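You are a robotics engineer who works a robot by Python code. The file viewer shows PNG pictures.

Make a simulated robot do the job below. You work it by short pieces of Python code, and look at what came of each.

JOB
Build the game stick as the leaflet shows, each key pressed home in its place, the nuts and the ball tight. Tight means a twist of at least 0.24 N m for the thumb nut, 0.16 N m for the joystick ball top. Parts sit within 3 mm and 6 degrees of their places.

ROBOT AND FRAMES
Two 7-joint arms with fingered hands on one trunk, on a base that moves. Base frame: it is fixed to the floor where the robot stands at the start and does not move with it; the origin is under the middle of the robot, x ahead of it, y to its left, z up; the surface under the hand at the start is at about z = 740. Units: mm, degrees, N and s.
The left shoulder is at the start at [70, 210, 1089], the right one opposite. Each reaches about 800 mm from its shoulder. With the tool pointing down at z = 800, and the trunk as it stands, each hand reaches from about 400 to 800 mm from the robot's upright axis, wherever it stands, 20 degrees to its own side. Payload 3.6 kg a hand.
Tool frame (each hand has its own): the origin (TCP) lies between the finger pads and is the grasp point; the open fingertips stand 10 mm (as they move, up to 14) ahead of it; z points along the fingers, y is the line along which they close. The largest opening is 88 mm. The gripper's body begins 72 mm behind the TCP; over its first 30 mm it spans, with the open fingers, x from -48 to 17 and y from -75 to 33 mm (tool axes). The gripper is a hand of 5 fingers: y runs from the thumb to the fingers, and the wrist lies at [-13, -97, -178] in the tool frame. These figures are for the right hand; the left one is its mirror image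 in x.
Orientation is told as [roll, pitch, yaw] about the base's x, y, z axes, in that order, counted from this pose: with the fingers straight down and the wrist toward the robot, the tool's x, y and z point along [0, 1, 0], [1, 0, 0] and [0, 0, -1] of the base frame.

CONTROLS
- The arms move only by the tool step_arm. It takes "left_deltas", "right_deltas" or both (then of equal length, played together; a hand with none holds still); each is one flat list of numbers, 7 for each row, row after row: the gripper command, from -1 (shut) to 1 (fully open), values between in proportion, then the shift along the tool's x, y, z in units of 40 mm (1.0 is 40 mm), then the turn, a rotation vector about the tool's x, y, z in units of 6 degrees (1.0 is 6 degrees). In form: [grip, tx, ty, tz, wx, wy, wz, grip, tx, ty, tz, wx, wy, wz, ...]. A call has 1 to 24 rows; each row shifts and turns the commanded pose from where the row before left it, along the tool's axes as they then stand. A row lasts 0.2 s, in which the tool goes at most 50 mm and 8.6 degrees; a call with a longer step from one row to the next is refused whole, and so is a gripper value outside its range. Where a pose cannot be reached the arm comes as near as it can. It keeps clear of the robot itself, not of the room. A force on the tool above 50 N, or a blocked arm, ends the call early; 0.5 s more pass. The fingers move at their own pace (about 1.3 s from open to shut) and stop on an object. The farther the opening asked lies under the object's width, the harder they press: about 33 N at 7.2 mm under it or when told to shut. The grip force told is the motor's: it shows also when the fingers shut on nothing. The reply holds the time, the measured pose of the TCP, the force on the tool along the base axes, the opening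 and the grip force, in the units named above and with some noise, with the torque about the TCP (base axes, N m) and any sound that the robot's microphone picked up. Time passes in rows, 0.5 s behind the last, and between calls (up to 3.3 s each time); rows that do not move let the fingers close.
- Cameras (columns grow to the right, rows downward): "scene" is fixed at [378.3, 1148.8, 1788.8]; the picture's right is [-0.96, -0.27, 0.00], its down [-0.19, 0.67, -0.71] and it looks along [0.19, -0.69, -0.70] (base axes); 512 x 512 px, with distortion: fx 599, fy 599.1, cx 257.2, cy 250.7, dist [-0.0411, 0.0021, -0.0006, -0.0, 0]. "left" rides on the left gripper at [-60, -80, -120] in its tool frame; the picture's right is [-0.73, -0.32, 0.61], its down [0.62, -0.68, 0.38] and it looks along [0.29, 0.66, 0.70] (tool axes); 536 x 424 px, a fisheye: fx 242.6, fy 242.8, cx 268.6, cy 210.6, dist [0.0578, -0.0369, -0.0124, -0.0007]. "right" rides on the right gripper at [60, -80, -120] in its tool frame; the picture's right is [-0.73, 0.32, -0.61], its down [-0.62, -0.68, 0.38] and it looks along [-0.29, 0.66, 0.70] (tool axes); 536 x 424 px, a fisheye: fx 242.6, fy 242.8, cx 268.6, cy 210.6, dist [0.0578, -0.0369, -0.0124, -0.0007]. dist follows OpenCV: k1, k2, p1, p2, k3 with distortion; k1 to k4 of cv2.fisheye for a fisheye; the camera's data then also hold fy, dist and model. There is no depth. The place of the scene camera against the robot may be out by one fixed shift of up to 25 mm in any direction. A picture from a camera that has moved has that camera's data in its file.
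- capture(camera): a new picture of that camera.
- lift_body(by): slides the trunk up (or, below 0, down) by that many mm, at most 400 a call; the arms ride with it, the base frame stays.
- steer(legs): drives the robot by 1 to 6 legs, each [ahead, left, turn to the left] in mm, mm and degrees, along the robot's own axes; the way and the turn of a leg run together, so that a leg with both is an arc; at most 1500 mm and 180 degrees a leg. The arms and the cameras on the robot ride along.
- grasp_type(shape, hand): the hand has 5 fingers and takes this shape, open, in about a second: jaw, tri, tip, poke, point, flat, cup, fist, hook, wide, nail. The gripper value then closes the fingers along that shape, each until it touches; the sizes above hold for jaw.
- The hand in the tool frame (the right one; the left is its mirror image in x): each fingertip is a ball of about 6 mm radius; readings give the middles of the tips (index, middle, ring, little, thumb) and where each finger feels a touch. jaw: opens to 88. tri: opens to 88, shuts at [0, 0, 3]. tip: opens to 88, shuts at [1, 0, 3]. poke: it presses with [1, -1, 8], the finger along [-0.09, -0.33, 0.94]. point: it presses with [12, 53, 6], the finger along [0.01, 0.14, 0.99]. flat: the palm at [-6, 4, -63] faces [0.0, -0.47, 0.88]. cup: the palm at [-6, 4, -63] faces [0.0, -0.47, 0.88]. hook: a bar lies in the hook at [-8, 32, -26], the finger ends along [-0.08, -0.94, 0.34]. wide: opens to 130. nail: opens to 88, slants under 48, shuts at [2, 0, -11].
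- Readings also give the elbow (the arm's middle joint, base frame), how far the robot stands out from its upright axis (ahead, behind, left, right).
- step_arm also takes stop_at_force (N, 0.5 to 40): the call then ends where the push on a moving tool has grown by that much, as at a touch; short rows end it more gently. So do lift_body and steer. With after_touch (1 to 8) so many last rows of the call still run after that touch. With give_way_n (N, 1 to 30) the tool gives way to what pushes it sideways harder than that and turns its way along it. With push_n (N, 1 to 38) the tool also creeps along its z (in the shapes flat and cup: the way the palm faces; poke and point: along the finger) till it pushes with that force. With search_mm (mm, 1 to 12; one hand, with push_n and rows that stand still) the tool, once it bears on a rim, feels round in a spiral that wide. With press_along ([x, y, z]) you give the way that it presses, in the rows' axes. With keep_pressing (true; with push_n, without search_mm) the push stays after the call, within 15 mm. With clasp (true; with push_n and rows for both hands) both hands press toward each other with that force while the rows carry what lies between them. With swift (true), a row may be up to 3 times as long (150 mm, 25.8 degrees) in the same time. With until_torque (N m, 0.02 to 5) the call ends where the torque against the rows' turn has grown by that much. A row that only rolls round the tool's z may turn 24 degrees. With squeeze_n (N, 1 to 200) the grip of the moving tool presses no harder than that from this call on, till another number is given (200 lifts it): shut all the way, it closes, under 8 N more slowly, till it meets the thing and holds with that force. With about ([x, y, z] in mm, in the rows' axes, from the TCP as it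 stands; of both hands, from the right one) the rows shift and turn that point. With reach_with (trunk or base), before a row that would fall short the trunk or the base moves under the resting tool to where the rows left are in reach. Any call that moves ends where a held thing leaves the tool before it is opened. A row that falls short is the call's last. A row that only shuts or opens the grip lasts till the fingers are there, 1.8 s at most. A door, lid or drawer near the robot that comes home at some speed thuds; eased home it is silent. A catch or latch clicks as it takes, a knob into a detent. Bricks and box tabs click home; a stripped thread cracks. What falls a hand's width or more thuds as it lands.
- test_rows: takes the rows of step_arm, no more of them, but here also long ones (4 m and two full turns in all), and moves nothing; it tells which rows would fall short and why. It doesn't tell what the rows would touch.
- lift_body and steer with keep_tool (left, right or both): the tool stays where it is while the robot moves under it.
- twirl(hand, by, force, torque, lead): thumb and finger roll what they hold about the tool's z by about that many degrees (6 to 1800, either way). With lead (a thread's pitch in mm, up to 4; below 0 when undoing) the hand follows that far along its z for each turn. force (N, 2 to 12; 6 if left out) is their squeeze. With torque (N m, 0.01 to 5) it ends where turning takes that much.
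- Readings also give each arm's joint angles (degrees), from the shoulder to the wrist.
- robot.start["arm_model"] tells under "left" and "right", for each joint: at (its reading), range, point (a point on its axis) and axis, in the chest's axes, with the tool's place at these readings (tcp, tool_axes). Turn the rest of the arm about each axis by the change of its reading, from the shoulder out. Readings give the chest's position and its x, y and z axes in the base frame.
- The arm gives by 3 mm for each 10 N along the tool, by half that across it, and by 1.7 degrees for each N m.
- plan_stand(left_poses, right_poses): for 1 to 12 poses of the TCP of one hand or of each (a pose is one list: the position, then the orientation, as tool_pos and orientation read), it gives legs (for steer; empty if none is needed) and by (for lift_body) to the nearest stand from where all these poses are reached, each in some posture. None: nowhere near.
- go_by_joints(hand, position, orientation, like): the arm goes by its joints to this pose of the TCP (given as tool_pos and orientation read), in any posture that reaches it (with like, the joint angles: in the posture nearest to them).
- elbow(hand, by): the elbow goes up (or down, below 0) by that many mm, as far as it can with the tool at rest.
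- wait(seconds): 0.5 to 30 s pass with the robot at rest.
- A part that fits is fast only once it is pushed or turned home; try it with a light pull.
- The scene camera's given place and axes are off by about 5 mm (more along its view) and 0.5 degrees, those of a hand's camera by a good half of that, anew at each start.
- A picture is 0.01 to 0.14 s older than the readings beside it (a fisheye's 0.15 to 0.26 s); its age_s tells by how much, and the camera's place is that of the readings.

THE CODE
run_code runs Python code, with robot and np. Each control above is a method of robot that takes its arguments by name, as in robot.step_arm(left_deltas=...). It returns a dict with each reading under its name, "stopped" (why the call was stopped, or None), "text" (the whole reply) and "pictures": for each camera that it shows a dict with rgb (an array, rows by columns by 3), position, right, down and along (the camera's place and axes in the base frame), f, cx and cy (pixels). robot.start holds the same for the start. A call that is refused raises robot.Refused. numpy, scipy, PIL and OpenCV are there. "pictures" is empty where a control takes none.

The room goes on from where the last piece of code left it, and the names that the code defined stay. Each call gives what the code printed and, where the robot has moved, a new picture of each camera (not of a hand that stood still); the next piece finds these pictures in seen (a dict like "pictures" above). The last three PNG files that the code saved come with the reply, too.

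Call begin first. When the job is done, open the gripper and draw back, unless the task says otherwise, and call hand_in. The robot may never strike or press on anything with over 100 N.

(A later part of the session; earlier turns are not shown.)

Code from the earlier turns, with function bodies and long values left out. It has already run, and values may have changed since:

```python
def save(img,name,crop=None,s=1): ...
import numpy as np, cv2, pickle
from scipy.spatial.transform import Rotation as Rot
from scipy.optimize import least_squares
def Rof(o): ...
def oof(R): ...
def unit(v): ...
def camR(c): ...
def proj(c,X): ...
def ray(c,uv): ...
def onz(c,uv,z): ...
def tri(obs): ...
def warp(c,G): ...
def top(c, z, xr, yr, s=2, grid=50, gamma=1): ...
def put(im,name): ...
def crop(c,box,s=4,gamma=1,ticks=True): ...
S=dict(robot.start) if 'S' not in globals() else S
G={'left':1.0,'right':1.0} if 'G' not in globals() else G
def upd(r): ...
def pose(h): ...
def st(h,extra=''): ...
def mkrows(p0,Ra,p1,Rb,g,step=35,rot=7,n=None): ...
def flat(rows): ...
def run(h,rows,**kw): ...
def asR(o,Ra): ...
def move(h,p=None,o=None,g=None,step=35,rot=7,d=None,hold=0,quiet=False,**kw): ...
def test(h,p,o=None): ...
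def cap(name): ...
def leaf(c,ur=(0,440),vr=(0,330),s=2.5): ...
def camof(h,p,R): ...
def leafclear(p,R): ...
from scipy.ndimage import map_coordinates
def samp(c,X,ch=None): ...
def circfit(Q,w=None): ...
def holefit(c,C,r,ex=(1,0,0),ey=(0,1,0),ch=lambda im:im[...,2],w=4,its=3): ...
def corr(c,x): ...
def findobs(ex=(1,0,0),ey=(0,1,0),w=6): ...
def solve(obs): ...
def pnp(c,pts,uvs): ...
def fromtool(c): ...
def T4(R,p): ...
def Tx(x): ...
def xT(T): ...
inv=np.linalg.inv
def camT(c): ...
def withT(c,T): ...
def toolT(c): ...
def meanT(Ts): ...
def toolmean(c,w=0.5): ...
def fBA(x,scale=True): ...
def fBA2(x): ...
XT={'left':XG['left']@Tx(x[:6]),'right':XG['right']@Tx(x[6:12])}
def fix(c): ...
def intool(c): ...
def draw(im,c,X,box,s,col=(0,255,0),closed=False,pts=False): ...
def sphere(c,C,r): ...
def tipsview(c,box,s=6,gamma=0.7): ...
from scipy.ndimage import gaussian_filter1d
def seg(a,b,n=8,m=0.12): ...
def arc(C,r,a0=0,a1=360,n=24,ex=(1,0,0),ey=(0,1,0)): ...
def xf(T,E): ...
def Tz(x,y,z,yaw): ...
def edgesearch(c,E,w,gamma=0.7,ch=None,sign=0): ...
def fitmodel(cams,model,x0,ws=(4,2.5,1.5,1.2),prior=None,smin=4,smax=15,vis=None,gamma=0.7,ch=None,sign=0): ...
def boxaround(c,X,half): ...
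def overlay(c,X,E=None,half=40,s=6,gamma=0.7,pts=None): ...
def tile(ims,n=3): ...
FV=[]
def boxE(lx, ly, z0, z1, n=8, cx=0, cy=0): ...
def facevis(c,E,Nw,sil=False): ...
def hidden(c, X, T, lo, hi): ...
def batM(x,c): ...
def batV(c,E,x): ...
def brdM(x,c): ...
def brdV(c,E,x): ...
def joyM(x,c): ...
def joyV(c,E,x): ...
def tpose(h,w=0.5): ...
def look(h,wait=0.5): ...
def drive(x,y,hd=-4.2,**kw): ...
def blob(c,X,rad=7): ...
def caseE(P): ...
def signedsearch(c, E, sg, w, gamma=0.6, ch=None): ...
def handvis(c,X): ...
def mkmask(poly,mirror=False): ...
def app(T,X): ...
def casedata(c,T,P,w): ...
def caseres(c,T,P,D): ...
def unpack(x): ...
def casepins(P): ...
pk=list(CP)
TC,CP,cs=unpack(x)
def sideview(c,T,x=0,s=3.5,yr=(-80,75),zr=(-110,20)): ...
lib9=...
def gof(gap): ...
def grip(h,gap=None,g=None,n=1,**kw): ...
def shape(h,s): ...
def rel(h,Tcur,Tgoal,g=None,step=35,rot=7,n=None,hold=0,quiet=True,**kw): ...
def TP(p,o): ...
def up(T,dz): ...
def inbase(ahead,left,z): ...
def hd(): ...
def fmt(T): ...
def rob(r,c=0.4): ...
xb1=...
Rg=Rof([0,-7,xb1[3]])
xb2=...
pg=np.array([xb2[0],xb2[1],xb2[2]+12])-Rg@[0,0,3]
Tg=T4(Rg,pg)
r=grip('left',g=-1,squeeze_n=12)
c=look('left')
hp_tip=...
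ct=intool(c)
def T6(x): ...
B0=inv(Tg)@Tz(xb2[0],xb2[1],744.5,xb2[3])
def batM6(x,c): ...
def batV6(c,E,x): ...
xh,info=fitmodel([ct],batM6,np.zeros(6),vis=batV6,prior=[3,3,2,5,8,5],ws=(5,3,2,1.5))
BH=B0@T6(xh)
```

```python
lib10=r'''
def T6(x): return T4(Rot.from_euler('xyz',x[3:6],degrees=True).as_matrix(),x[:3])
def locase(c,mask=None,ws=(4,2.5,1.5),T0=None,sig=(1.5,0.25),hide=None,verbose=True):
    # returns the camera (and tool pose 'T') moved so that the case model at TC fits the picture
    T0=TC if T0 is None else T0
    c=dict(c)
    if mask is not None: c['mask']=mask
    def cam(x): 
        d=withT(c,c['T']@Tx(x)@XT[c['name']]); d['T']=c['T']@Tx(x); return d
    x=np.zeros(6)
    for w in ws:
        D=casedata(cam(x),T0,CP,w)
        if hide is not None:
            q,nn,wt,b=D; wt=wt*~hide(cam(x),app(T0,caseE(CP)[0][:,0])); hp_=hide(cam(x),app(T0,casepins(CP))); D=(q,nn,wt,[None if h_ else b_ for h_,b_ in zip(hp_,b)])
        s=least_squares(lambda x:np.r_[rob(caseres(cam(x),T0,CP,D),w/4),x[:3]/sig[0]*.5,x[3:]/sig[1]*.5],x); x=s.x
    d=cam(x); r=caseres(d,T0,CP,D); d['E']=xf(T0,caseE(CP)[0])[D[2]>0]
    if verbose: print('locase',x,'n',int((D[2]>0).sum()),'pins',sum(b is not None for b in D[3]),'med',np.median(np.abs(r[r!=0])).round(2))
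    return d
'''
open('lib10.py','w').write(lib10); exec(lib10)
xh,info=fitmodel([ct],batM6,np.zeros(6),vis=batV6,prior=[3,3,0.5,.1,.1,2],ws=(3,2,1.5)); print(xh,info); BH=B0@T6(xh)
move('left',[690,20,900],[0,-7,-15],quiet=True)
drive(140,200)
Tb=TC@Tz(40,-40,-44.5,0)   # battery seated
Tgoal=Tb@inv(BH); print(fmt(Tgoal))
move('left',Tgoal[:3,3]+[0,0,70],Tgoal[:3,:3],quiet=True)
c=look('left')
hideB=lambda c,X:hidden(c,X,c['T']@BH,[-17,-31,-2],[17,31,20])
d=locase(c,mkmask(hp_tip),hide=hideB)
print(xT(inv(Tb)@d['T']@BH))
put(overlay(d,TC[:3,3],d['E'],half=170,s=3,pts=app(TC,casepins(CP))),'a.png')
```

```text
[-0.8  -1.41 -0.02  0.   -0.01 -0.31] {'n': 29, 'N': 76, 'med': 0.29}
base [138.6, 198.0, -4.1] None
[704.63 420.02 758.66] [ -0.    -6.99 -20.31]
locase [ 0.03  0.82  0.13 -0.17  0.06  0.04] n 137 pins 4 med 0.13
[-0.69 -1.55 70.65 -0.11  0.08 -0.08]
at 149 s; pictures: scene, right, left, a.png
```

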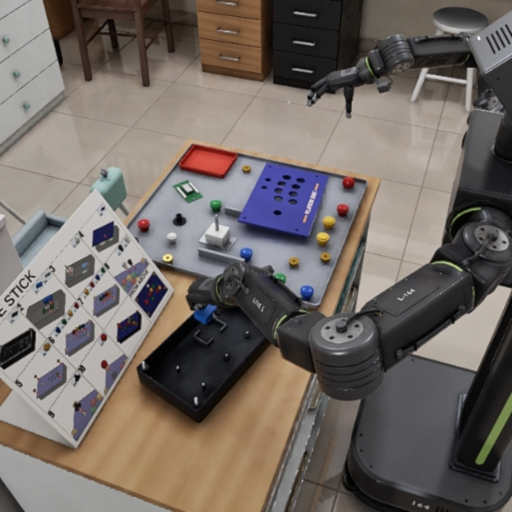

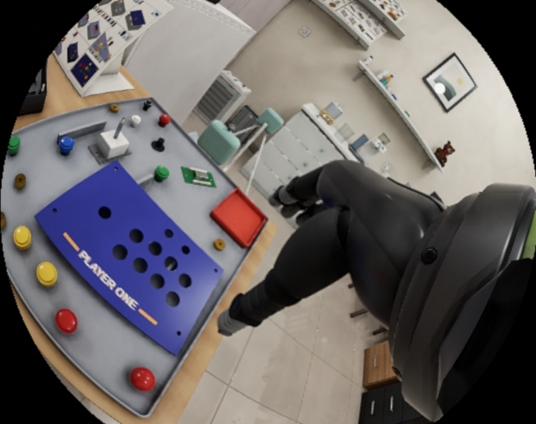

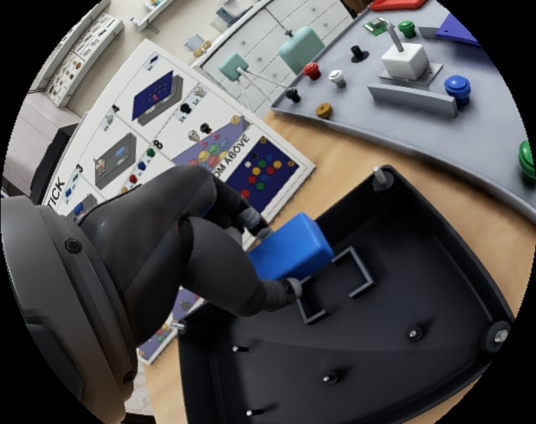

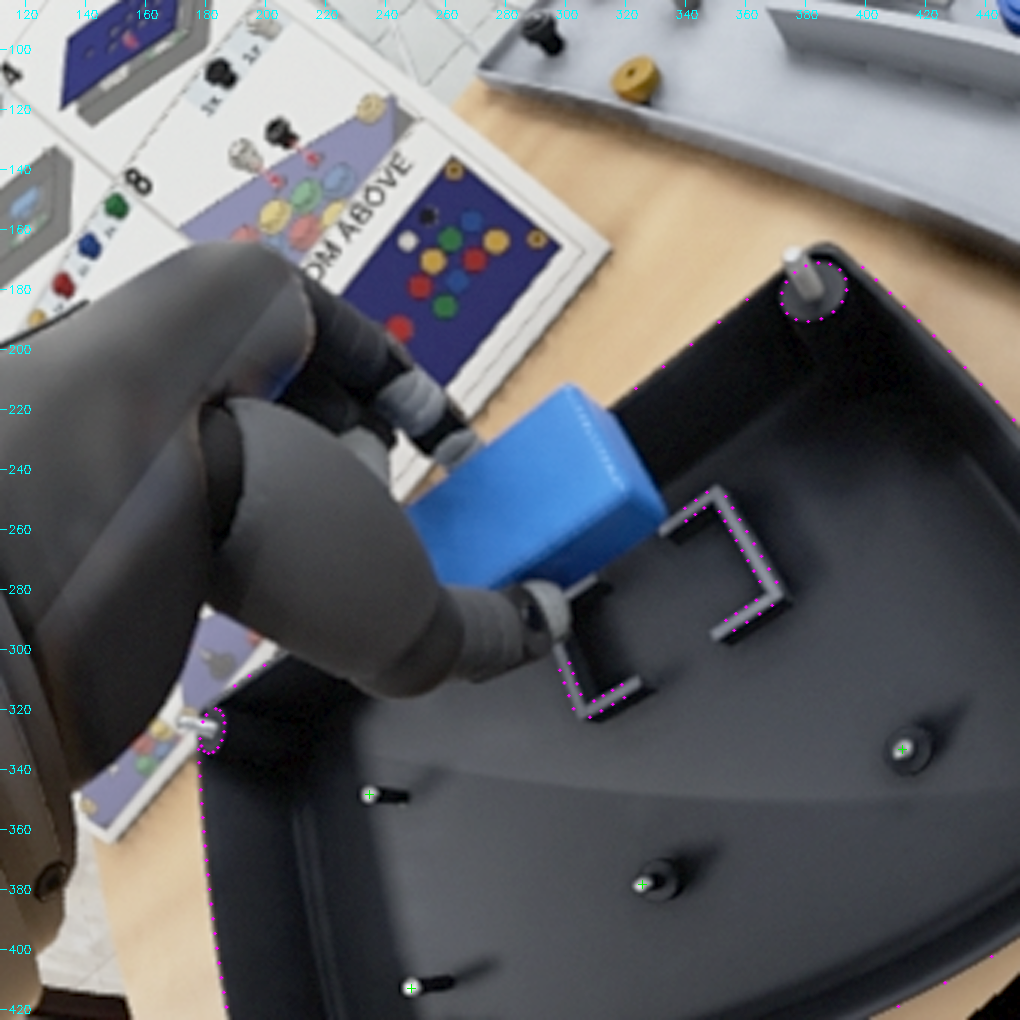

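```python
rel('left',d['T'],up(Tgoal,35),step=15); 
d=locase(look('left'),mkmask(hp_tip),hide=lambda c,X:hidden(c,X,c['T']@BH,[-17,-31,-2],[17,31,20])); print(xT(inv(Tb)@d['T']@BH))
rel('left',d['T'],up(Tgoal,17),step=5,stop_at_force=3,quiet=False)
d=locase(look('left'),mkmask(hp_tip),hide=lambda c,X:hidden(c,X,c['T']@BH,[-17,-31,-2],[17,31,20])); e=xT(inv(Tb)@d['T']@BH); print(e)
put(overlay(d,Tb[:3,3],d['E'],half=80,s=6),'a.png')
if np.abs(e[:2]).max()<1.0:
    rel('left',d['T'],up(Tgoal,-3),step=2.5,stop_at_force=3,quiet=False)
    d=locase(look('left'),mkmask(hp_tip),hide=lambda c,X:hidden(c,X,c['T']@BH,[-17,-31,-2],[17,31,20])); e=xT(inv(Tb)@d['T']@BH); print(e); st('left')
    put(overlay(d,Tb[:3,3],None,half=80,s=6),'b.png')
```

```text
locase [-0.11  0.97  0.47  0.01 -0.08  0.05] n 90 pins 3 med 0.13
[ 1.1   0.4  34.69  0.09 -0.03 -0.15]
 left t 152.4 p [703.9, 419.5, 775.4] o [0.1, -7.0, -20.4] F [0.0, -0.2, -1.5] M [0.0, 0.04, 0.01] gap 26.9 gf 11.6 stop: None
    | left_touch: [[-0.3, 14.5, 3.7], -, -, -, [-0.3, -16.1, 3.3]]
    | left joints allow a turn about the tool's z of: [20.0, -150.0]
locase [ 0.71  1.02  0.75  0.05 -0.04  0.06] n 62 pins 3 med 0.21
[ 0.75 -0.16 16.61  0.1   0.02 -0.13]
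 left t 154.7 p [704.8, 418.9, 764.6] o [0.0, -6.9, -20.1] F [-1.5, -0.7, 0.6] M [-0.02, -0.02, -0.03] gap 26.8 gf 12.3 stop: stopped in row 7 (left hand): the force on the tool changed by as much as was asked; the commanded pose now lies on the row's line, as far along as the tool got
    | left_touch: [[-0.6, 16.1, 2.7], -, -, -, [-0.5, -17.7, 2.2]]
    | left joints allow a turn about the tool's z of: [20.0, -150.0]
    | stopped in row 7 (left hand): the force on the tool changed by as much as was asked; the commanded pose now lies on the row's line, as far along as the tool got
locase [-0.28 -0.09  0.34  0.01  0.02 -0.03] n 51 pins 4 med 0.18
[ 0.1  -0.91  6.47  0.02 -0.03  0.18]
 left t 155.2 p [704.9, 419.1, 764.9] o [0.0, -7.0, -20.1] F [-0.8, -0.6, 0.1] M [0.04, 0.04, 0.0] gap 26.8 gf 12.2 stop: None
    | left_mean force: [-0.32, -0.41, -0.37]
    | left_touch: [[-0.3, 15.3, 3.0], -, -, -, [0.8, -17.5, 2.3]]
    | right_mean force: [-0.02, -0.01, -0.12]
at 155 s; pictures: scene, left, a.png, b.png
```

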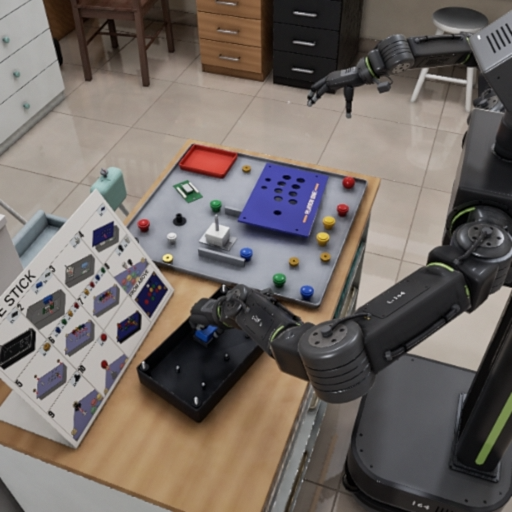

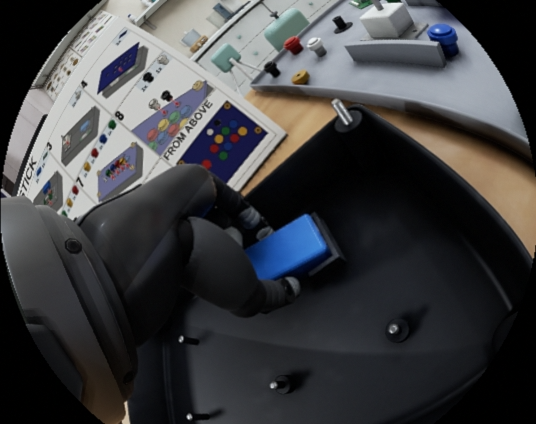

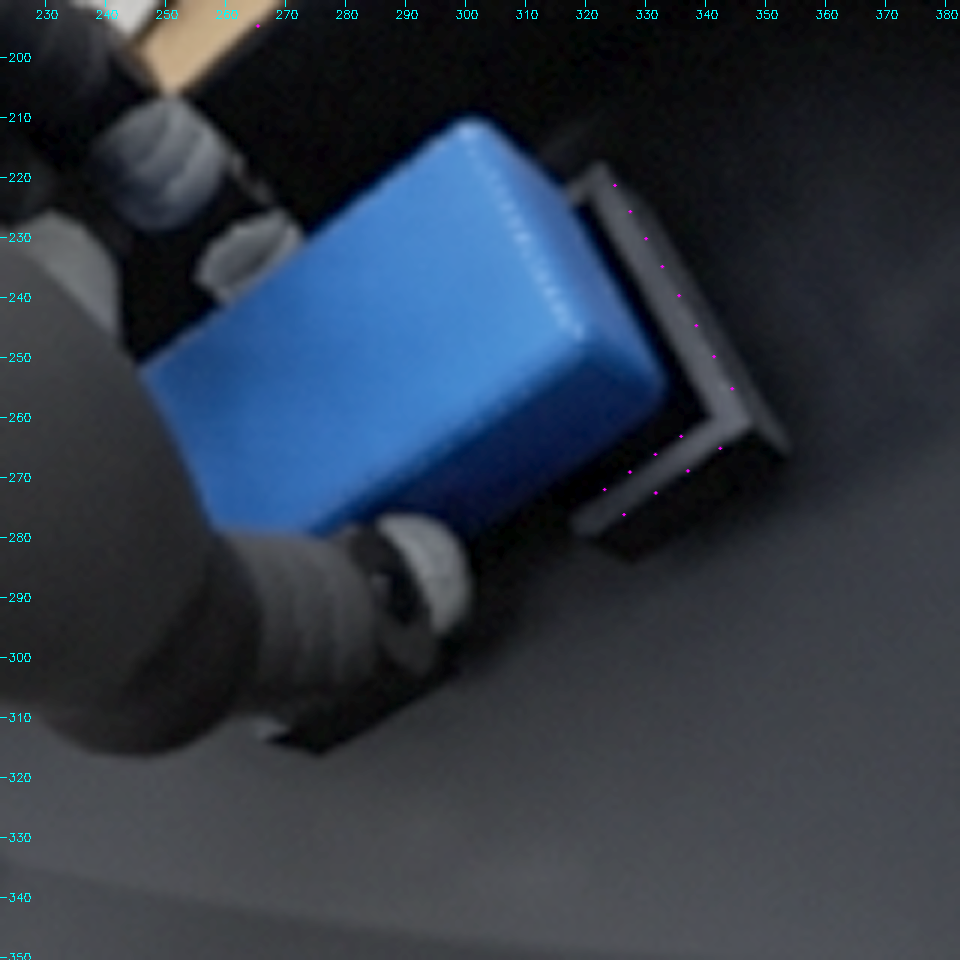

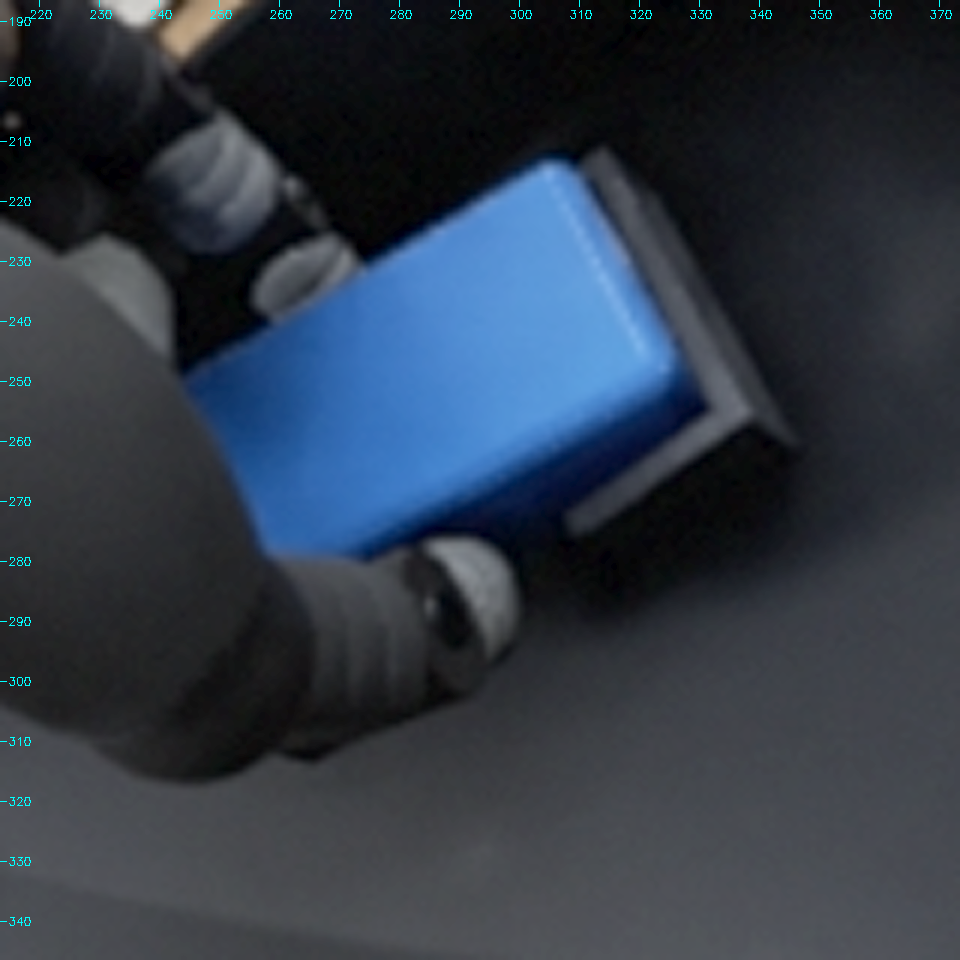

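```python
lib11=r'''
def rboxE(c,T,lx,ly,z0,z1,rho,n=8):
    E,N=boxE(lx-2*rho,ly-2*rho,z0+rho,z1-rho,n); E=xf(T,E); Nw=N@T[:3,:3].T
    v=E[:,0]-c['position']; nn=np.cross(v,E[:,1]); nn/=np.linalg.norm(nn,axis=1,keepdims=True)
    nn*=np.sign((nn*(Nw[:,0]+Nw[:,1])).sum(1))[:,None]
    sil=facevis(c,E,Nw,True); E=E.copy(); E[:,0]+=rho*nn
    return E,sil
'''
open('lib11.py','w').write(lib11); exec(lib11)
cams=[FV[i] for i in (0,1,2,3,4,5,6,8,9,10,11,12,13,15)]
for rho in (1.5,2.5):
    m=lambda x,c:rboxE(c,Tz(x[0],x[1],744.5,x[2]),x[3],x[4],0,x[5],rho)
    xx,info=fitmodel(cams,lambda x,c:m(x,c)[0],[800.5,-48,8.9,31,59,18],ws=(2,1.5),vis=lambda c,E,x:m(x,c)[1]*handvis(c,E[:,0]),gamma=1.0);print(rho,xx,info)
d['mask']=mkmask(hp_tip)
m=lambda x,c:rboxE(c,Tb@T6(x),32,60,0,18,2,n=14)
def v(c,E,x): 
    return m(x,c)[1]*handvis(c,E[:,0])*(app(inv(Tb@T6(x)),E[:,0])[:,2]>10)
x0=np.array([0,1,6,10,0,0.])
put(overlay(d,Tb[:3,3],m(x0,d)[0][m(x0,d)[1]>0],half=80,s=6),'a.png')
```

```text
1.5 [800.57 -48.13   8.81  30.48  58.86  19.35] {'n': 525, 'N': 1064, 'med': 0.13}
2.5 [800.47 -48.14   8.83  31.16  59.13  19.71] {'n': 524, 'N': 1064, 'med': 0.12}
at 155 s; pictures: a.png
```

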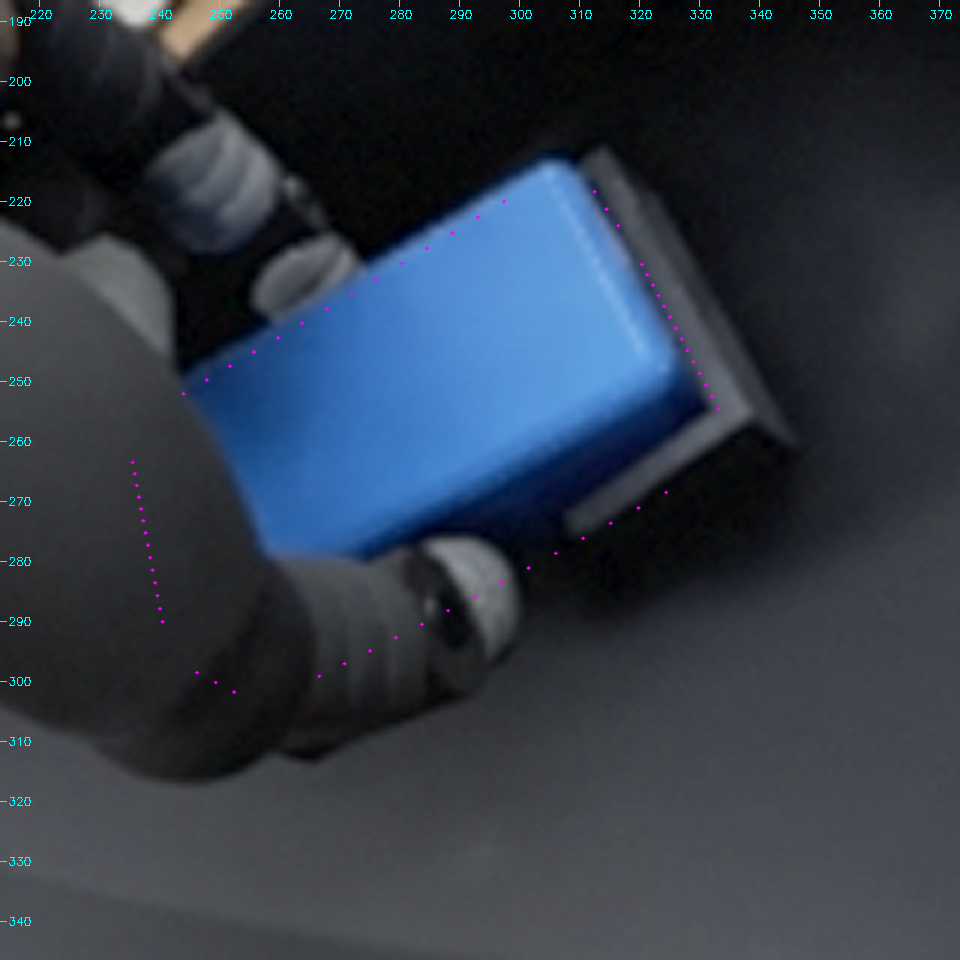

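```python
lib12=r'''
ALL=[] if 'ALL' not in globals() else ALL
def look(h,wait=0.5):
    if wait: upd(robot.wait(seconds=wait))
    c=fix(cap(h)); ALL.append(c); return c
LIN=2.2
def edgesearch(c,E,w,gamma=0.7,ch=None,sign=0):
    uv=proj(c,E[:,0]); t=proj(c,E[:,0]+0.2*E[:,1])-uv; t/=np.linalg.norm(t,axis=1,keepdims=True)+1e-9
    nn=np.stack([t[:,1],-t[:,0]],1); ds=np.arange(-w-2.5,w+2.51,0.25)
    im=(c['rgb'].astype(np.float32)/255)**LIN
    VL=0
    for o in (-0.7,0,0.7):
        Q=uv[:,None]+ds[None,:,None]*nn[:,None]+o*t[:,None]
        VL=VL+np.stack([map_coordinates(im[...,k],[Q[...,1],Q[...,0]],order=1,mode='nearest') for k in range(3)],-1)/3
    V=255*np.maximum(VL,0)**(gamma/LIN)
    if ch is not None: V=ch(V)[...,None]
    def grad(V):
        g=gaussian_filter1d(V,2,axis=1,order=1)*4
        return np.linalg.norm(g,axis=2) if sign==0 else np.maximum(sign*g.sum(2),0)
    g=grad(V); gw=g*np.exp(-0.5*(ds/(1.2*w))**2); gw[:,np.abs(ds)>w]=0
    ismax=np.zeros_like(g,bool); ismax[:,1:-1]=(g[:,1:-1]>=g[:,:-2])&(g[:,1:-1]>=g[:,2:])
    gw=gw*ismax; j=np.clip(gw.argmax(1),1,len(ds)-2); i=np.arange(len(j)); s=gw[i,j]
    if ch is None:
        g=grad(VL); j=np.clip((g*(np.abs(ds[None]-ds[j][:,None])<=1.01)).argmax(1),1,len(ds)-2)
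    a,b,cc=g[i,j-1],g[i,j],g[i,j+1]; off=np.clip(0.5*(a-cc)/(a-2*b+cc-1e-12),-1,1)
    d=ds[j]+0.25*off
    ok=(uv[:,0]>3)&(uv[:,0]<c['rgb'].shape[1]-4)&(uv[:,1]>3)&(uv[:,1]<c['rgb'].shape[0]-4)
    return uv+d[:,None]*nn,nn,s*ok
'''
open('lib12.py','w').write(lib12); exec(lib12)
for rho in (1.5,2.5):
    m=lambda x,c:rboxE(c,Tz(x[0],x[1],x[6],x[2]),x[3],x[4],0,x[5],rho)
    xx,info=fitmodel(cams,lambda x,c:m(x,c)[0],[800.5,-48,8.9,31,59,19,744.5],ws=(2,1.5),vis=lambda c,E,x:m(x,c)[1]*handvis(c,E[:,0]));print(rho,xx,info)
x=np.r_[680.41,470.39,789.16,-20.65,[CP[k] for k in pk],np.zeros(36)]
for w in (2,1.5):
    T,Pp,cs=unpack(x); D=[casedata(c,T,Pp,w) for c in cs]
    def f(x):
        T,Pp,cs=unpack(x); d=x[4+len(pk):].reshape(-1,6)
        return np.concatenate([rob(caseres(c,T,Pp,dd),w/4) for c,dd in zip(cs,D)]+[(d[:,:3]/0.5).ravel()*.5,(d[:,3:]/0.1).ravel()*.5])
    s=least_squares(f,x); x=s.x
TC2,CP2,cs=unpack(x); print(x[:4],{k:round(float(v),2) for k,v in CP2.items()}, np.median(np.abs(s.fun[s.fun!=0])))
move('left',d=[0,0,45],step=8)
c=look('left'); put(crop(c,(220,190,360,320),7,0.7),'a.png')
```

```text
1.5 [800.7  -48.34   8.65  31.44  58.95  19.42 744.27] {'n': 526, 'N': 1064, 'med': 0.15}
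2.5 [800.69 -48.35   8.66  31.94  59.23  20.06 743.98] {'n': 525, 'N': 1064, 'med': 0.14}
[680.4  470.41 789.21 -20.67] {'rp': 8.3, 'ax': 82.19, 'ay': 140.06, 'zr': -1.39, 'kx': 40.02, 'ky': -40.07, 'kz': -32.11, 'ka': 18.11, 'kb': 32.12, 'kt': 1.29, 'zj': -27.49, 'zb': -29.81, 'jx': -4.94, 'jy': 75.28, 'bx': -29.82, 'by': -45.18} 0.07880997613602757
 left t 156.9 p [704.5, 420.1, 809.6] o [-0.1, -7.0, -20.1] F [0.1, -0.5, -0.4] M [-0.01, -0.01, 0.02] gap 27.1 gf 11.6 stop: None
    | left_touch: [[0.0, 14.8, 3.3], -, -, -, [-0.3, -17.3, 1.8]]
    | left joints allow a turn about the tool's z of: [10.0, -140.0]
at 157 s; pictures: scene, left, a.png
```

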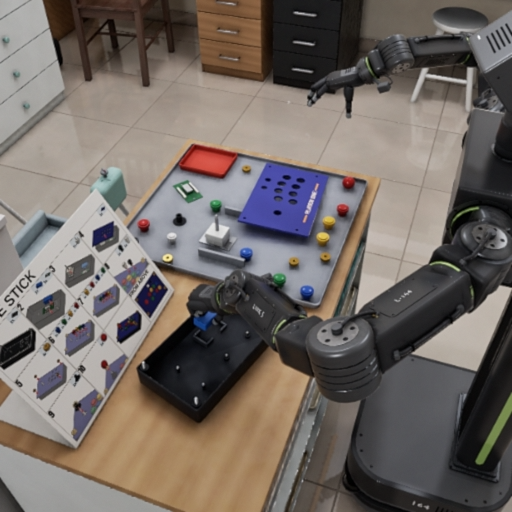

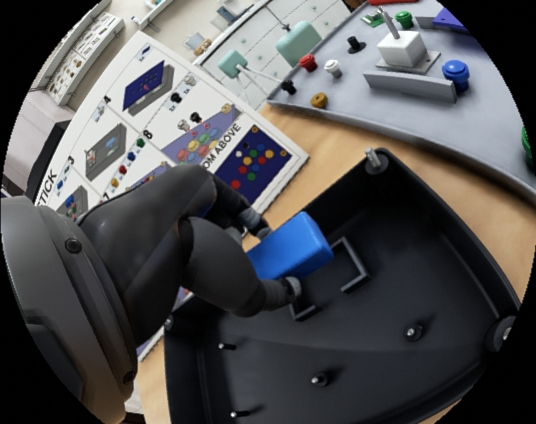

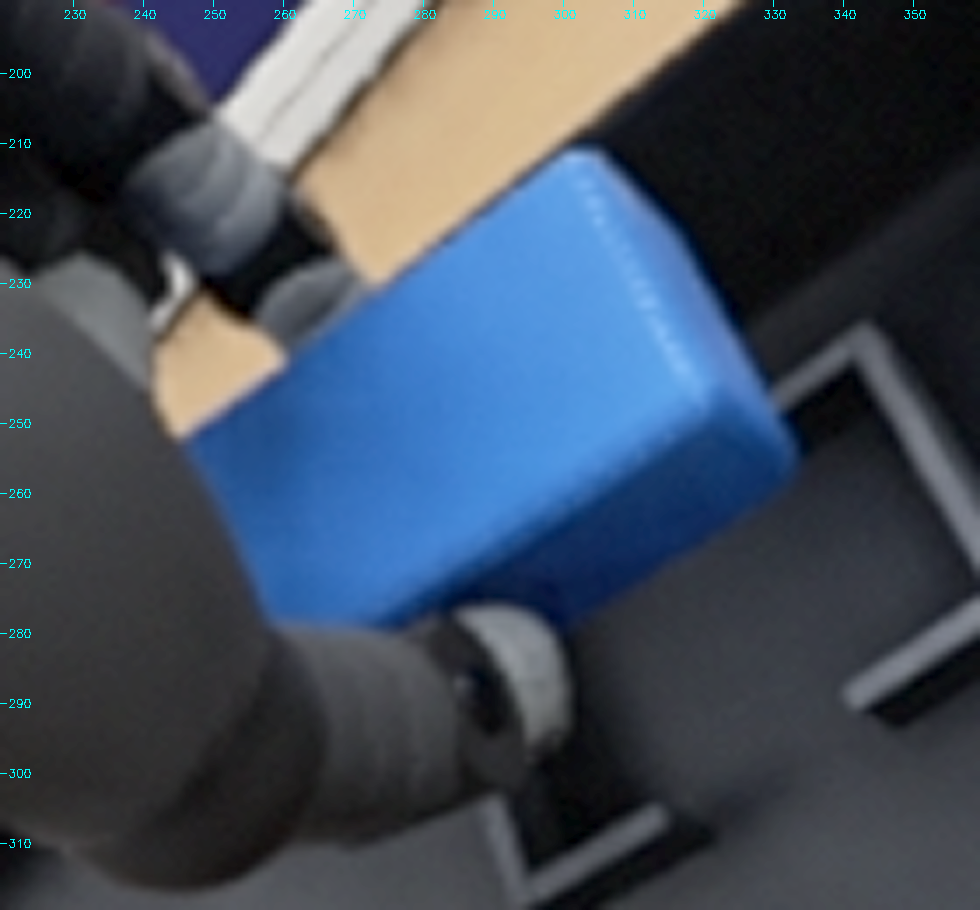

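```python
LIN=1.5
CP.update(rp=8.6,ax=82.1,ay=140.,zr=-1.7,kx=40.,ky=-40.,kz=-32.,ka=18.05,kb=32.05,kt=1.55,zj=-27.4,zb=-29.7,jx=-5,jy=75.2,bx=-29.9,by=-45.1); TC=Tz(680.4,470.4,789.2,-20.66)
ct=intool(c); ct['mask']=mkmask(hp_tip)
def fitbat(ct,L=60):
    m=lambda x,c:rboxE(c,B0@T6(x),32,L,0,20,2.5,n=14)
    xh,info=fitmodel([ct],lambda x,c:m(x,c)[0],[0,0,-0.5,0,0,0],vis=lambda c,E,x:m(x,c)[1]*handvis(c,E[:,0]),prior=[1,3,0.7,2,2,2],ws=(3,2,1.5)); print(L,xh,info)
    return B0@T6(xh),m(xh,ct)
BH2,mm=fitbat(ct,59.3)
BH2,mm=fitbat(ct); print(BH2, BH)
put(overlay(ct,BH[:3,3],mm[0][mm[1]>0],half=70,s=6),'a.png')
```

```text
59.3 [-0.39 -1.02 -0.38  0.37 -1.63  0.1 ] {'n': 27, 'N': 124, 'med': 0.08}
60 [-0.41 -0.67 -0.39  0.35 -1.55  0.11] {'n': 27, 'N': 124, 'med': 0.06}
[[ 0.    1.   -0.01 -0.67]
 [ 1.   -0.    0.09 -1.8 ]
 [ 0.09 -0.01 -1.   14.25]
 [ 0.    0.    0.    1.  ]] [[-0.01  1.   -0.   -1.4 ]
 [ 0.99  0.01  0.12 -2.14]
 [ 0.12  0.   -0.99 13.84]
 [ 0.    0.    0.    1.  ]]
at 157 s; pictures: a.png
```

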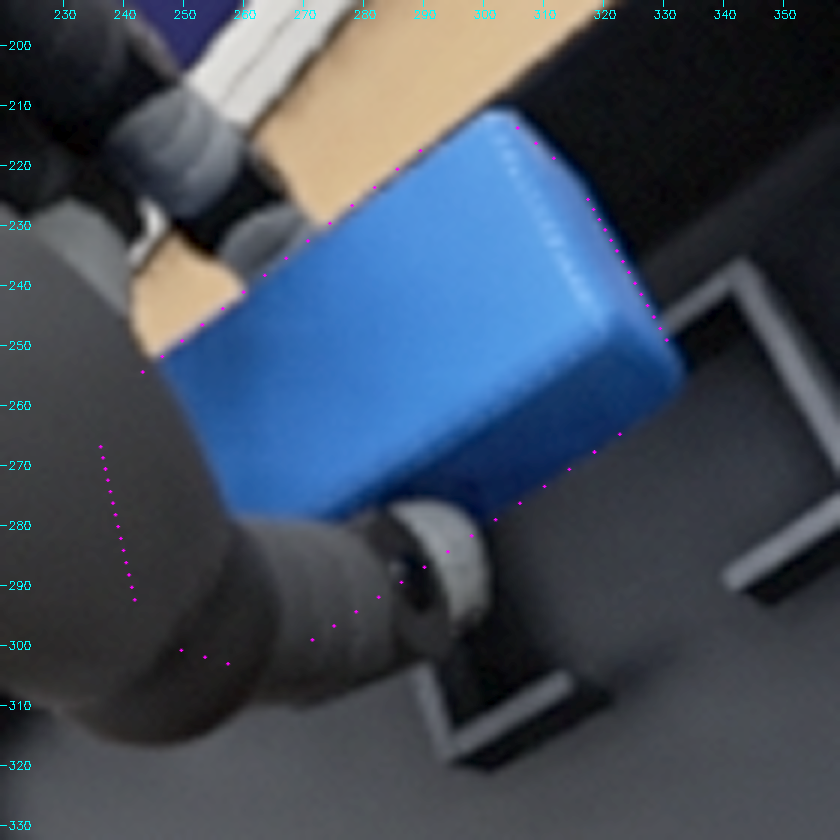

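```python
BH=B0@T6([-0.4,-0.67,-0.4,0,0,0.1]); Tb=TC@Tz(40,-40.2,-45,0); Tgoal=Tb@inv(BH)
MT=mkmask(hp_tip)
def see(): 
    d=locase(look('left'),MT,hide=lambda c,X:hidden(c,X,c['T']@BH,[-17,-31,-1],[17,31,21]),verbose=False); e=xT(inv(Tb)@d['T']@BH); print(e,S['left_mean force']); return d,e
d,e=see()
rel('left',d['T'],up(Tgoal,17),step=8,stop_at_force=3)
for i in range(4):
    d,e=see()
    if np.abs(e[:2]).max()<0.3 and abs(e[5])<0.3: break
    rel('left',d['T'],up(Tgoal,16),step=3)
rel('left',d['T'],up(Tgoal,-3),step=2,stop_at_force=3,quiet=False)
d,e=see()
put(overlay(d,Tb[:3,3],d['E'],half=80,s=6),'b.png')
```

```text
[-0.17  1.14 50.69 -0.04 -0.31  0.67] [0.17, -0.28, -0.58]
[-0.17  0.16 17.71 -0.09 -0.07  0.14] [0.04, 0.2, -0.73]
 left t 163.3 p [705.1, 418.9, 758.5] o [0.0, -7.0, -20.5] F [0.2, 1.2, 0.5] M [0.02, 0.08, 0.03] gap 26.5 gf 12.3 stop: stopped in row 11 (left hand): the force on the tool changed by as much as was asked; the commanded pose now lies on the row's line, as far along as the tool got
    | left_touch: [[-0.2, 15.1, 3.4], -, -, -, [0.1, -17.9, 2.3]]
    | left joints allow a turn about the tool's z of: [20.0, -150.0]
    | stopped in row 11 (left hand): the force on the tool changed by as much as was asked; the commanded pose now lies on the row's line, as far along as the tool got
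[ 0.78 -0.52  0.95 -0.05  0.05  0.14] [0.26, 1.12, 0.02]
at 164 s; pictures: scene, left, b.png
```

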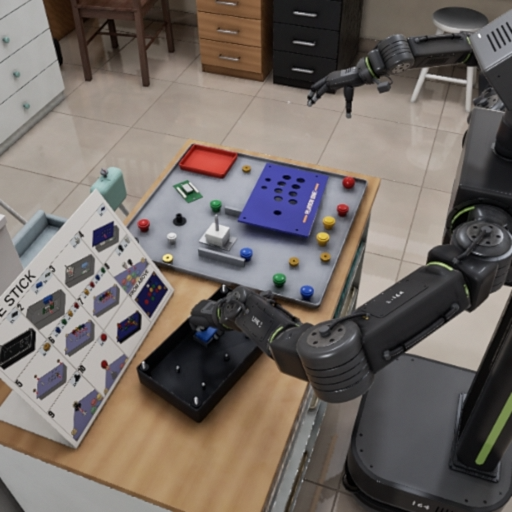

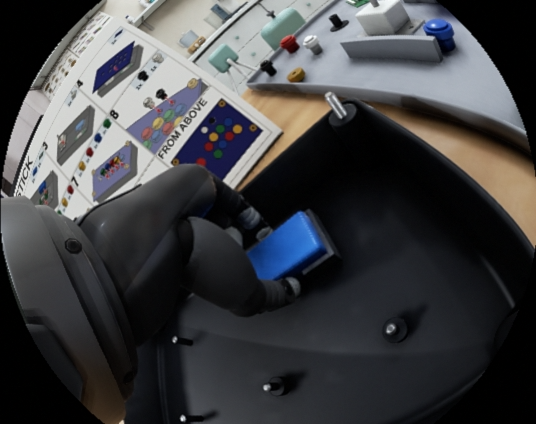

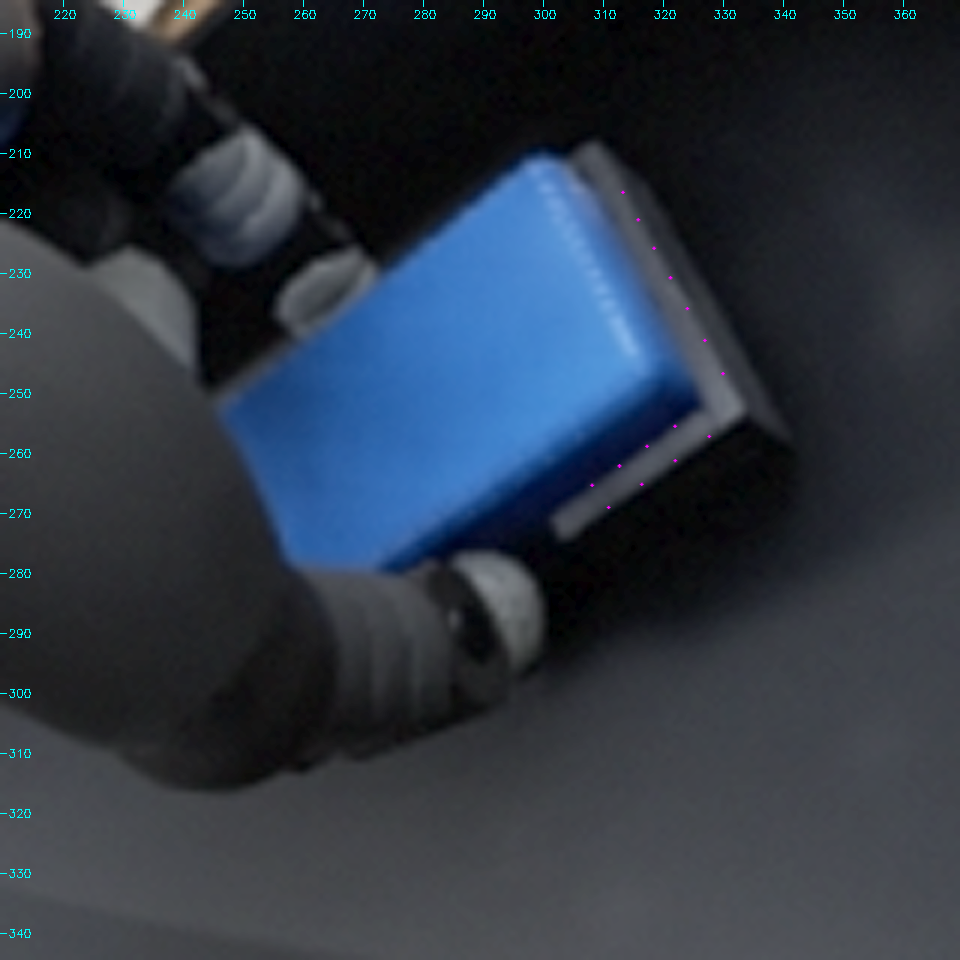

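```python
r=grip('left',36,n=2); st('left')
move('left',d=[-2,1,20],step=6,stop_at_force=4); move('left',d=[-10,10,60],step=25)
c=look('left'); d=locase(c,MT,hide=lambda c,X:hidden(c,X,Tb,[-17,-31,-1],[17,31,21]))
m=lambda x,c:rboxE(c,Tb@T6(x),32,60,0,20,2.5,n=14)
put(overlay(d,Tb[:3,3],m(np.zeros(6),d)[0][m(np.zeros(6),d)[1]>0],half=60,s=7),'a.png')
```

```text
left t 165.2 p [704.8, 419.2, 758.2] o [-0.1, -7.0, -20.6] F [0.7, -0.6, 1.1] M [0.0, 0.02, -0.03] gap 35.3 gf 0.3 stop: None
    | left_mean force: [0.43, -0.25, 1.07]
    | left_touch: [-, -, -, -, [-2.3, -29.2, 8.9]]
    | right_mean force: [0.13, 0.17, 0.02]
    | left joints allow a turn about the tool's z of: [20.0, -150.0]
 left t 166.7 p [702.5, 419.7, 778.4] o [-0.1, -7.0, -20.6] F [-0.5, -0.6, 0.2] M [-0.01, -0.01, -0.04] gap 34.7 gf 0.0 stop: None
    | left joints allow a turn about the tool's z of: [10.0, -150.0]
 left t 168.1 p [692.9, 429.5, 838.1] o [-0.1, -7.1, -20.6] F [-0.2, 0.3, 0.2] M [0.01, -0.03, 0.0] gap 34.7 gf 0.0 stop: None
    | left joints allow a turn about the tool's z of: [10.0, -140.0]
locase [-0.03  0.04 -0.76 -0.04  0.02 -0.03] n 127 pins 4 med 0.1
at 169 s; pictures: scene, left, a.png
```

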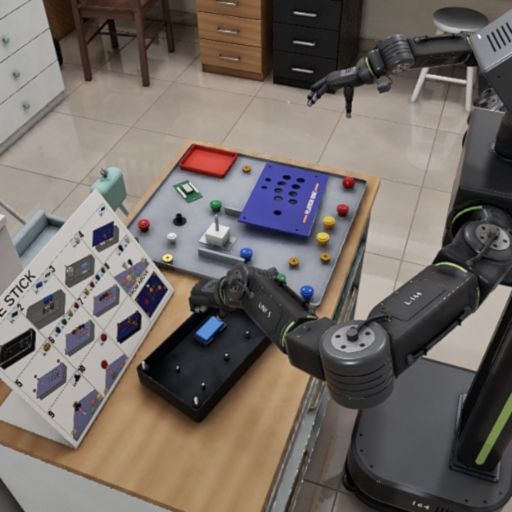

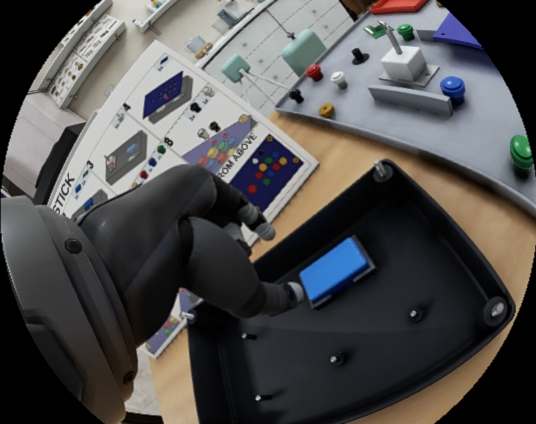

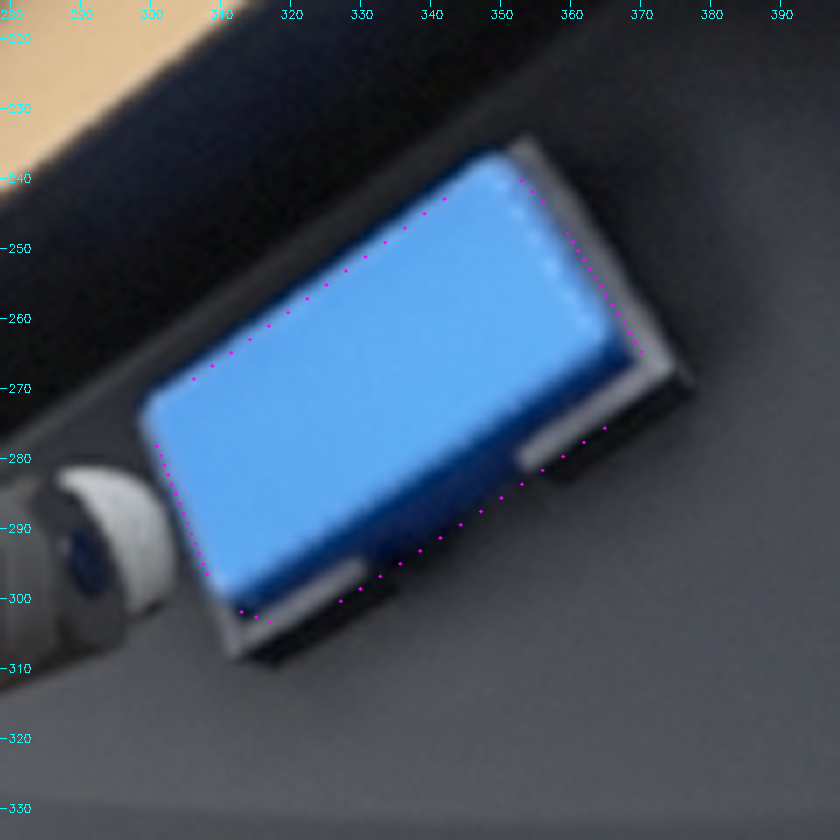

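```python
grip('left',g=-0.95,n=2)
Tp=TP(app(TC,[38,-40,-24+9+8]),[0,0,-20.6]); move('left',Tp[:3,3]+[0,0,15],Tp[:3,:3],step=20,quiet=True)
r=move('left',d=[0,0,-30],step=3,stop_at_force=6); c=look('left'); print(fmt(c['T']))
r=run('left',[[G['left'],0,0,0,0,0,0]]*5,push_n=10); st('left')
move('left',d=[0,0,70],step=20,quiet=True)
vs=[]
for p,o in (([700,470,850],[0,0,-21]),([740,480,850],[0,0,15]),([690,500,850],[0,0,-50])):
    move('left',p,o,quiet=True); vs.append(locase(look('left'),MT,hide=lambda c,X:hidden(c,X,Tb,[-17,-31,-1],[17,31,22])))
m=lambda x,c:rboxE(c,Tb@T6(x),32,60,0,20,2.5,n=14)
xx,info=fitmodel(vs,lambda x,c:m(x,c)[0],[0,0,1,0,0,0],vis=lambda c,E,x:m(x,c)[1]*handvis(c,E[:,0])*(app(inv(Tb),E[:,0])[:,2]>14),prior=[1,1,3,3,3,2],ws=(3,2,1.5)); print(xx,info)
put(tile([overlay(d,Tb[:3,3],m(xx,d)[0][m(xx,d)[1]>0],half=52,s=5) for d in vs]),'a.png')
```

```text
left t 174.2 p [703.6, 419.4, 775.8] o [0.0, 0.0, -20.6] F [-0.2, -0.4, 1.4] M [-0.02, 0.0, 0.02] gap 2.8 gf 0.0 stop: stopped in row 10 (left hand): the force on the tool changed by as much as was asked; the commanded pose now lies on the row's line, as far along as the tool got
    | left_touch: [-, -, -, -, [-3.0, -9.2, 9.9]]
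    | left joints allow a turn about the tool's z of: [10.0, -130.0]
    | stopped in row 10 (left hand): the force on the tool changed by as much as was asked; the commanded pose now lies on the row's line, as far along as the tool got
[702.35 419.97 777.38] [ -0.09   0.04 -20.64]
 left t 176.4 p [700.4, 420.8, 775.3] o [0.0, 0.1, -20.6] F [-2.4, 0.4, 7.8] M [0.02, 0.12, -0.01] gap 4.6 gf 12.2 stop: None
    | left_mean force: [-0.91, 1.06, 7.94]
    | left_touch: [-, -, -, -, [-2.5, -2.9, 5.5]]
    | right_mean force: [-0.06, 0.09, -0.21]
    | left joints allow a turn about the tool's z of: [10.0, -130.0]
locase [-0.39  0.68 -0.07  0.    0.05  0.03] n 148 pins 3 med 0.08
locase [-0.04  1.44  0.09 -0.09 -0.14 -0.14] n 103 pins 3 med 0.12
locase [-0.61  0.02 -0.72 -0.12  0.22  0.05] n 130 pins 3 med 0.13
[ 0.64 -1.08  0.72 -2.8  -1.33 -1.08] {'n': 118, 'N': 372, 'med': 0.19}
at 185 s; pictures: scene, left, a.png
```

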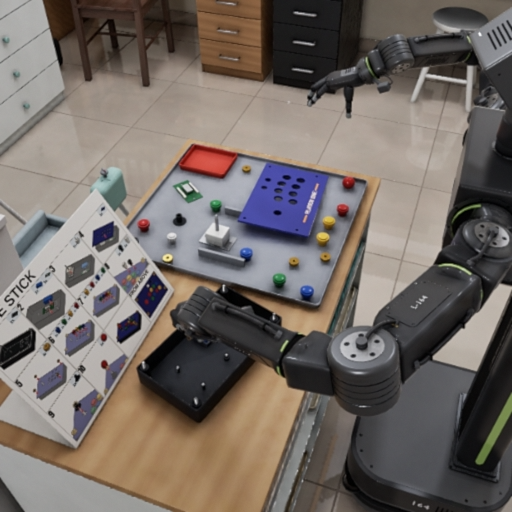

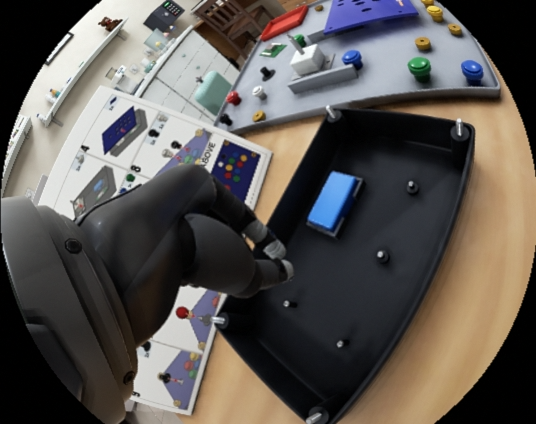

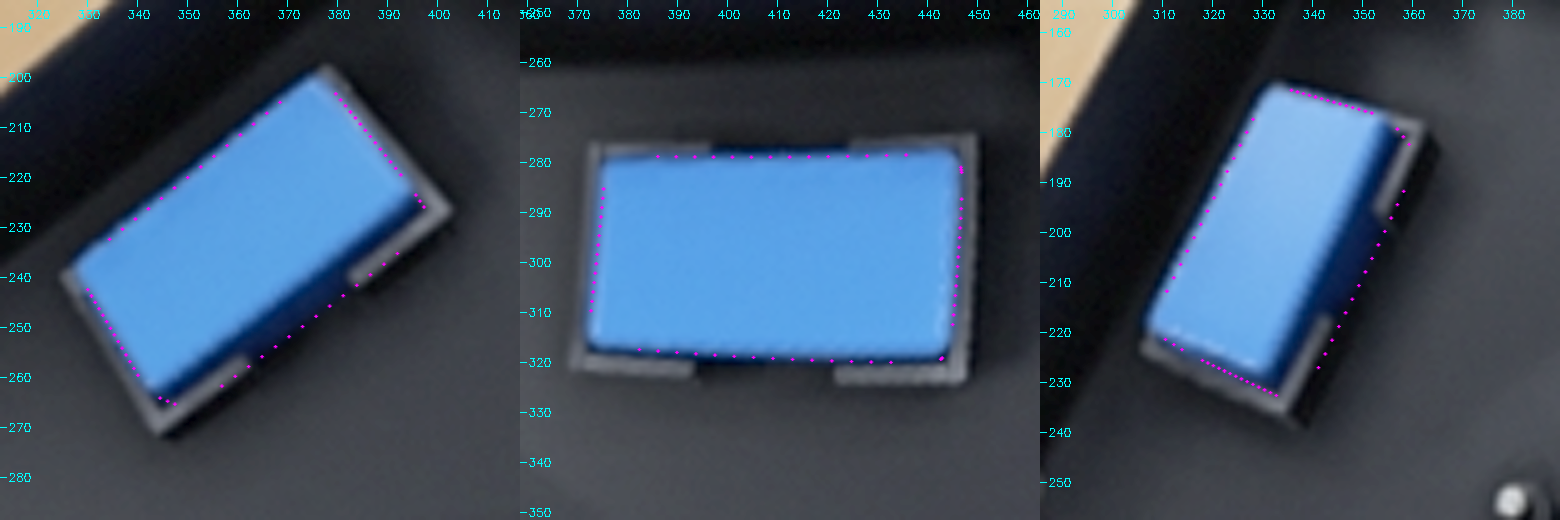

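```python
def touchz(h,X,o,force=5,press=None,above=10):
    R=Rof(o); move(h,np.array(X)+[0,0,10+above+12],R,quiet=True)
    move(h,d=[0,0,-12],step=8,quiet=True)
    r=run(h,[[G[h],0,0,2/40,0,0,0]]*12,stop_at_force=force)
    if press: r=run(h,[[G[h],0,0,0,0,0,0]]*4,push_n=press)
    r=run(h,[[G[h],0,0,0,0,0,0]]*4,push_n=3)
    d=locase(look(h,0),MT,verbose=False); print('touch z',d['T'][2,3].round(2),fix(d['raw'])['T'][2,3].round(2),S[h+'_mean force'],S.get(h+'_touch'))
    move(h,d=[0,0,25],step=12,quiet=True); return d
move('left',[700,450,850],[0,0,-20.6],quiet=True)
d=touchz('left',app(TC,[44,-60,-24]),[0,0,-20.6],press=8)
d=touchz('left',app(TC,[44,-20,-24]),[0,0,-20.6],press=8)
d=touchz('left',app(TC,[0,-30,-44]),[0,0,-20.6],above=12)
move('left',d=[0,0,70],quiet=True)
```

```text
touch z 776.53 776.7 [-0.23, -0.13, 5.28] [[-3.2, 9.8, 9.7], None, None, None, [-2.1, -10.9, 9.8]]
touch z 776.5 776.35 [-0.87, 0.5, 5.82] [[-2.3, 10.4, 11.4], None, None, None, None]
touch z 756.74 757.19 [0.44, -0.04, 2.03] [[-2.6, 9.3, 10.2], None, None, None, [-2.9, -10.5, 10.0]]
at 210 s; pictures: scene, left
```

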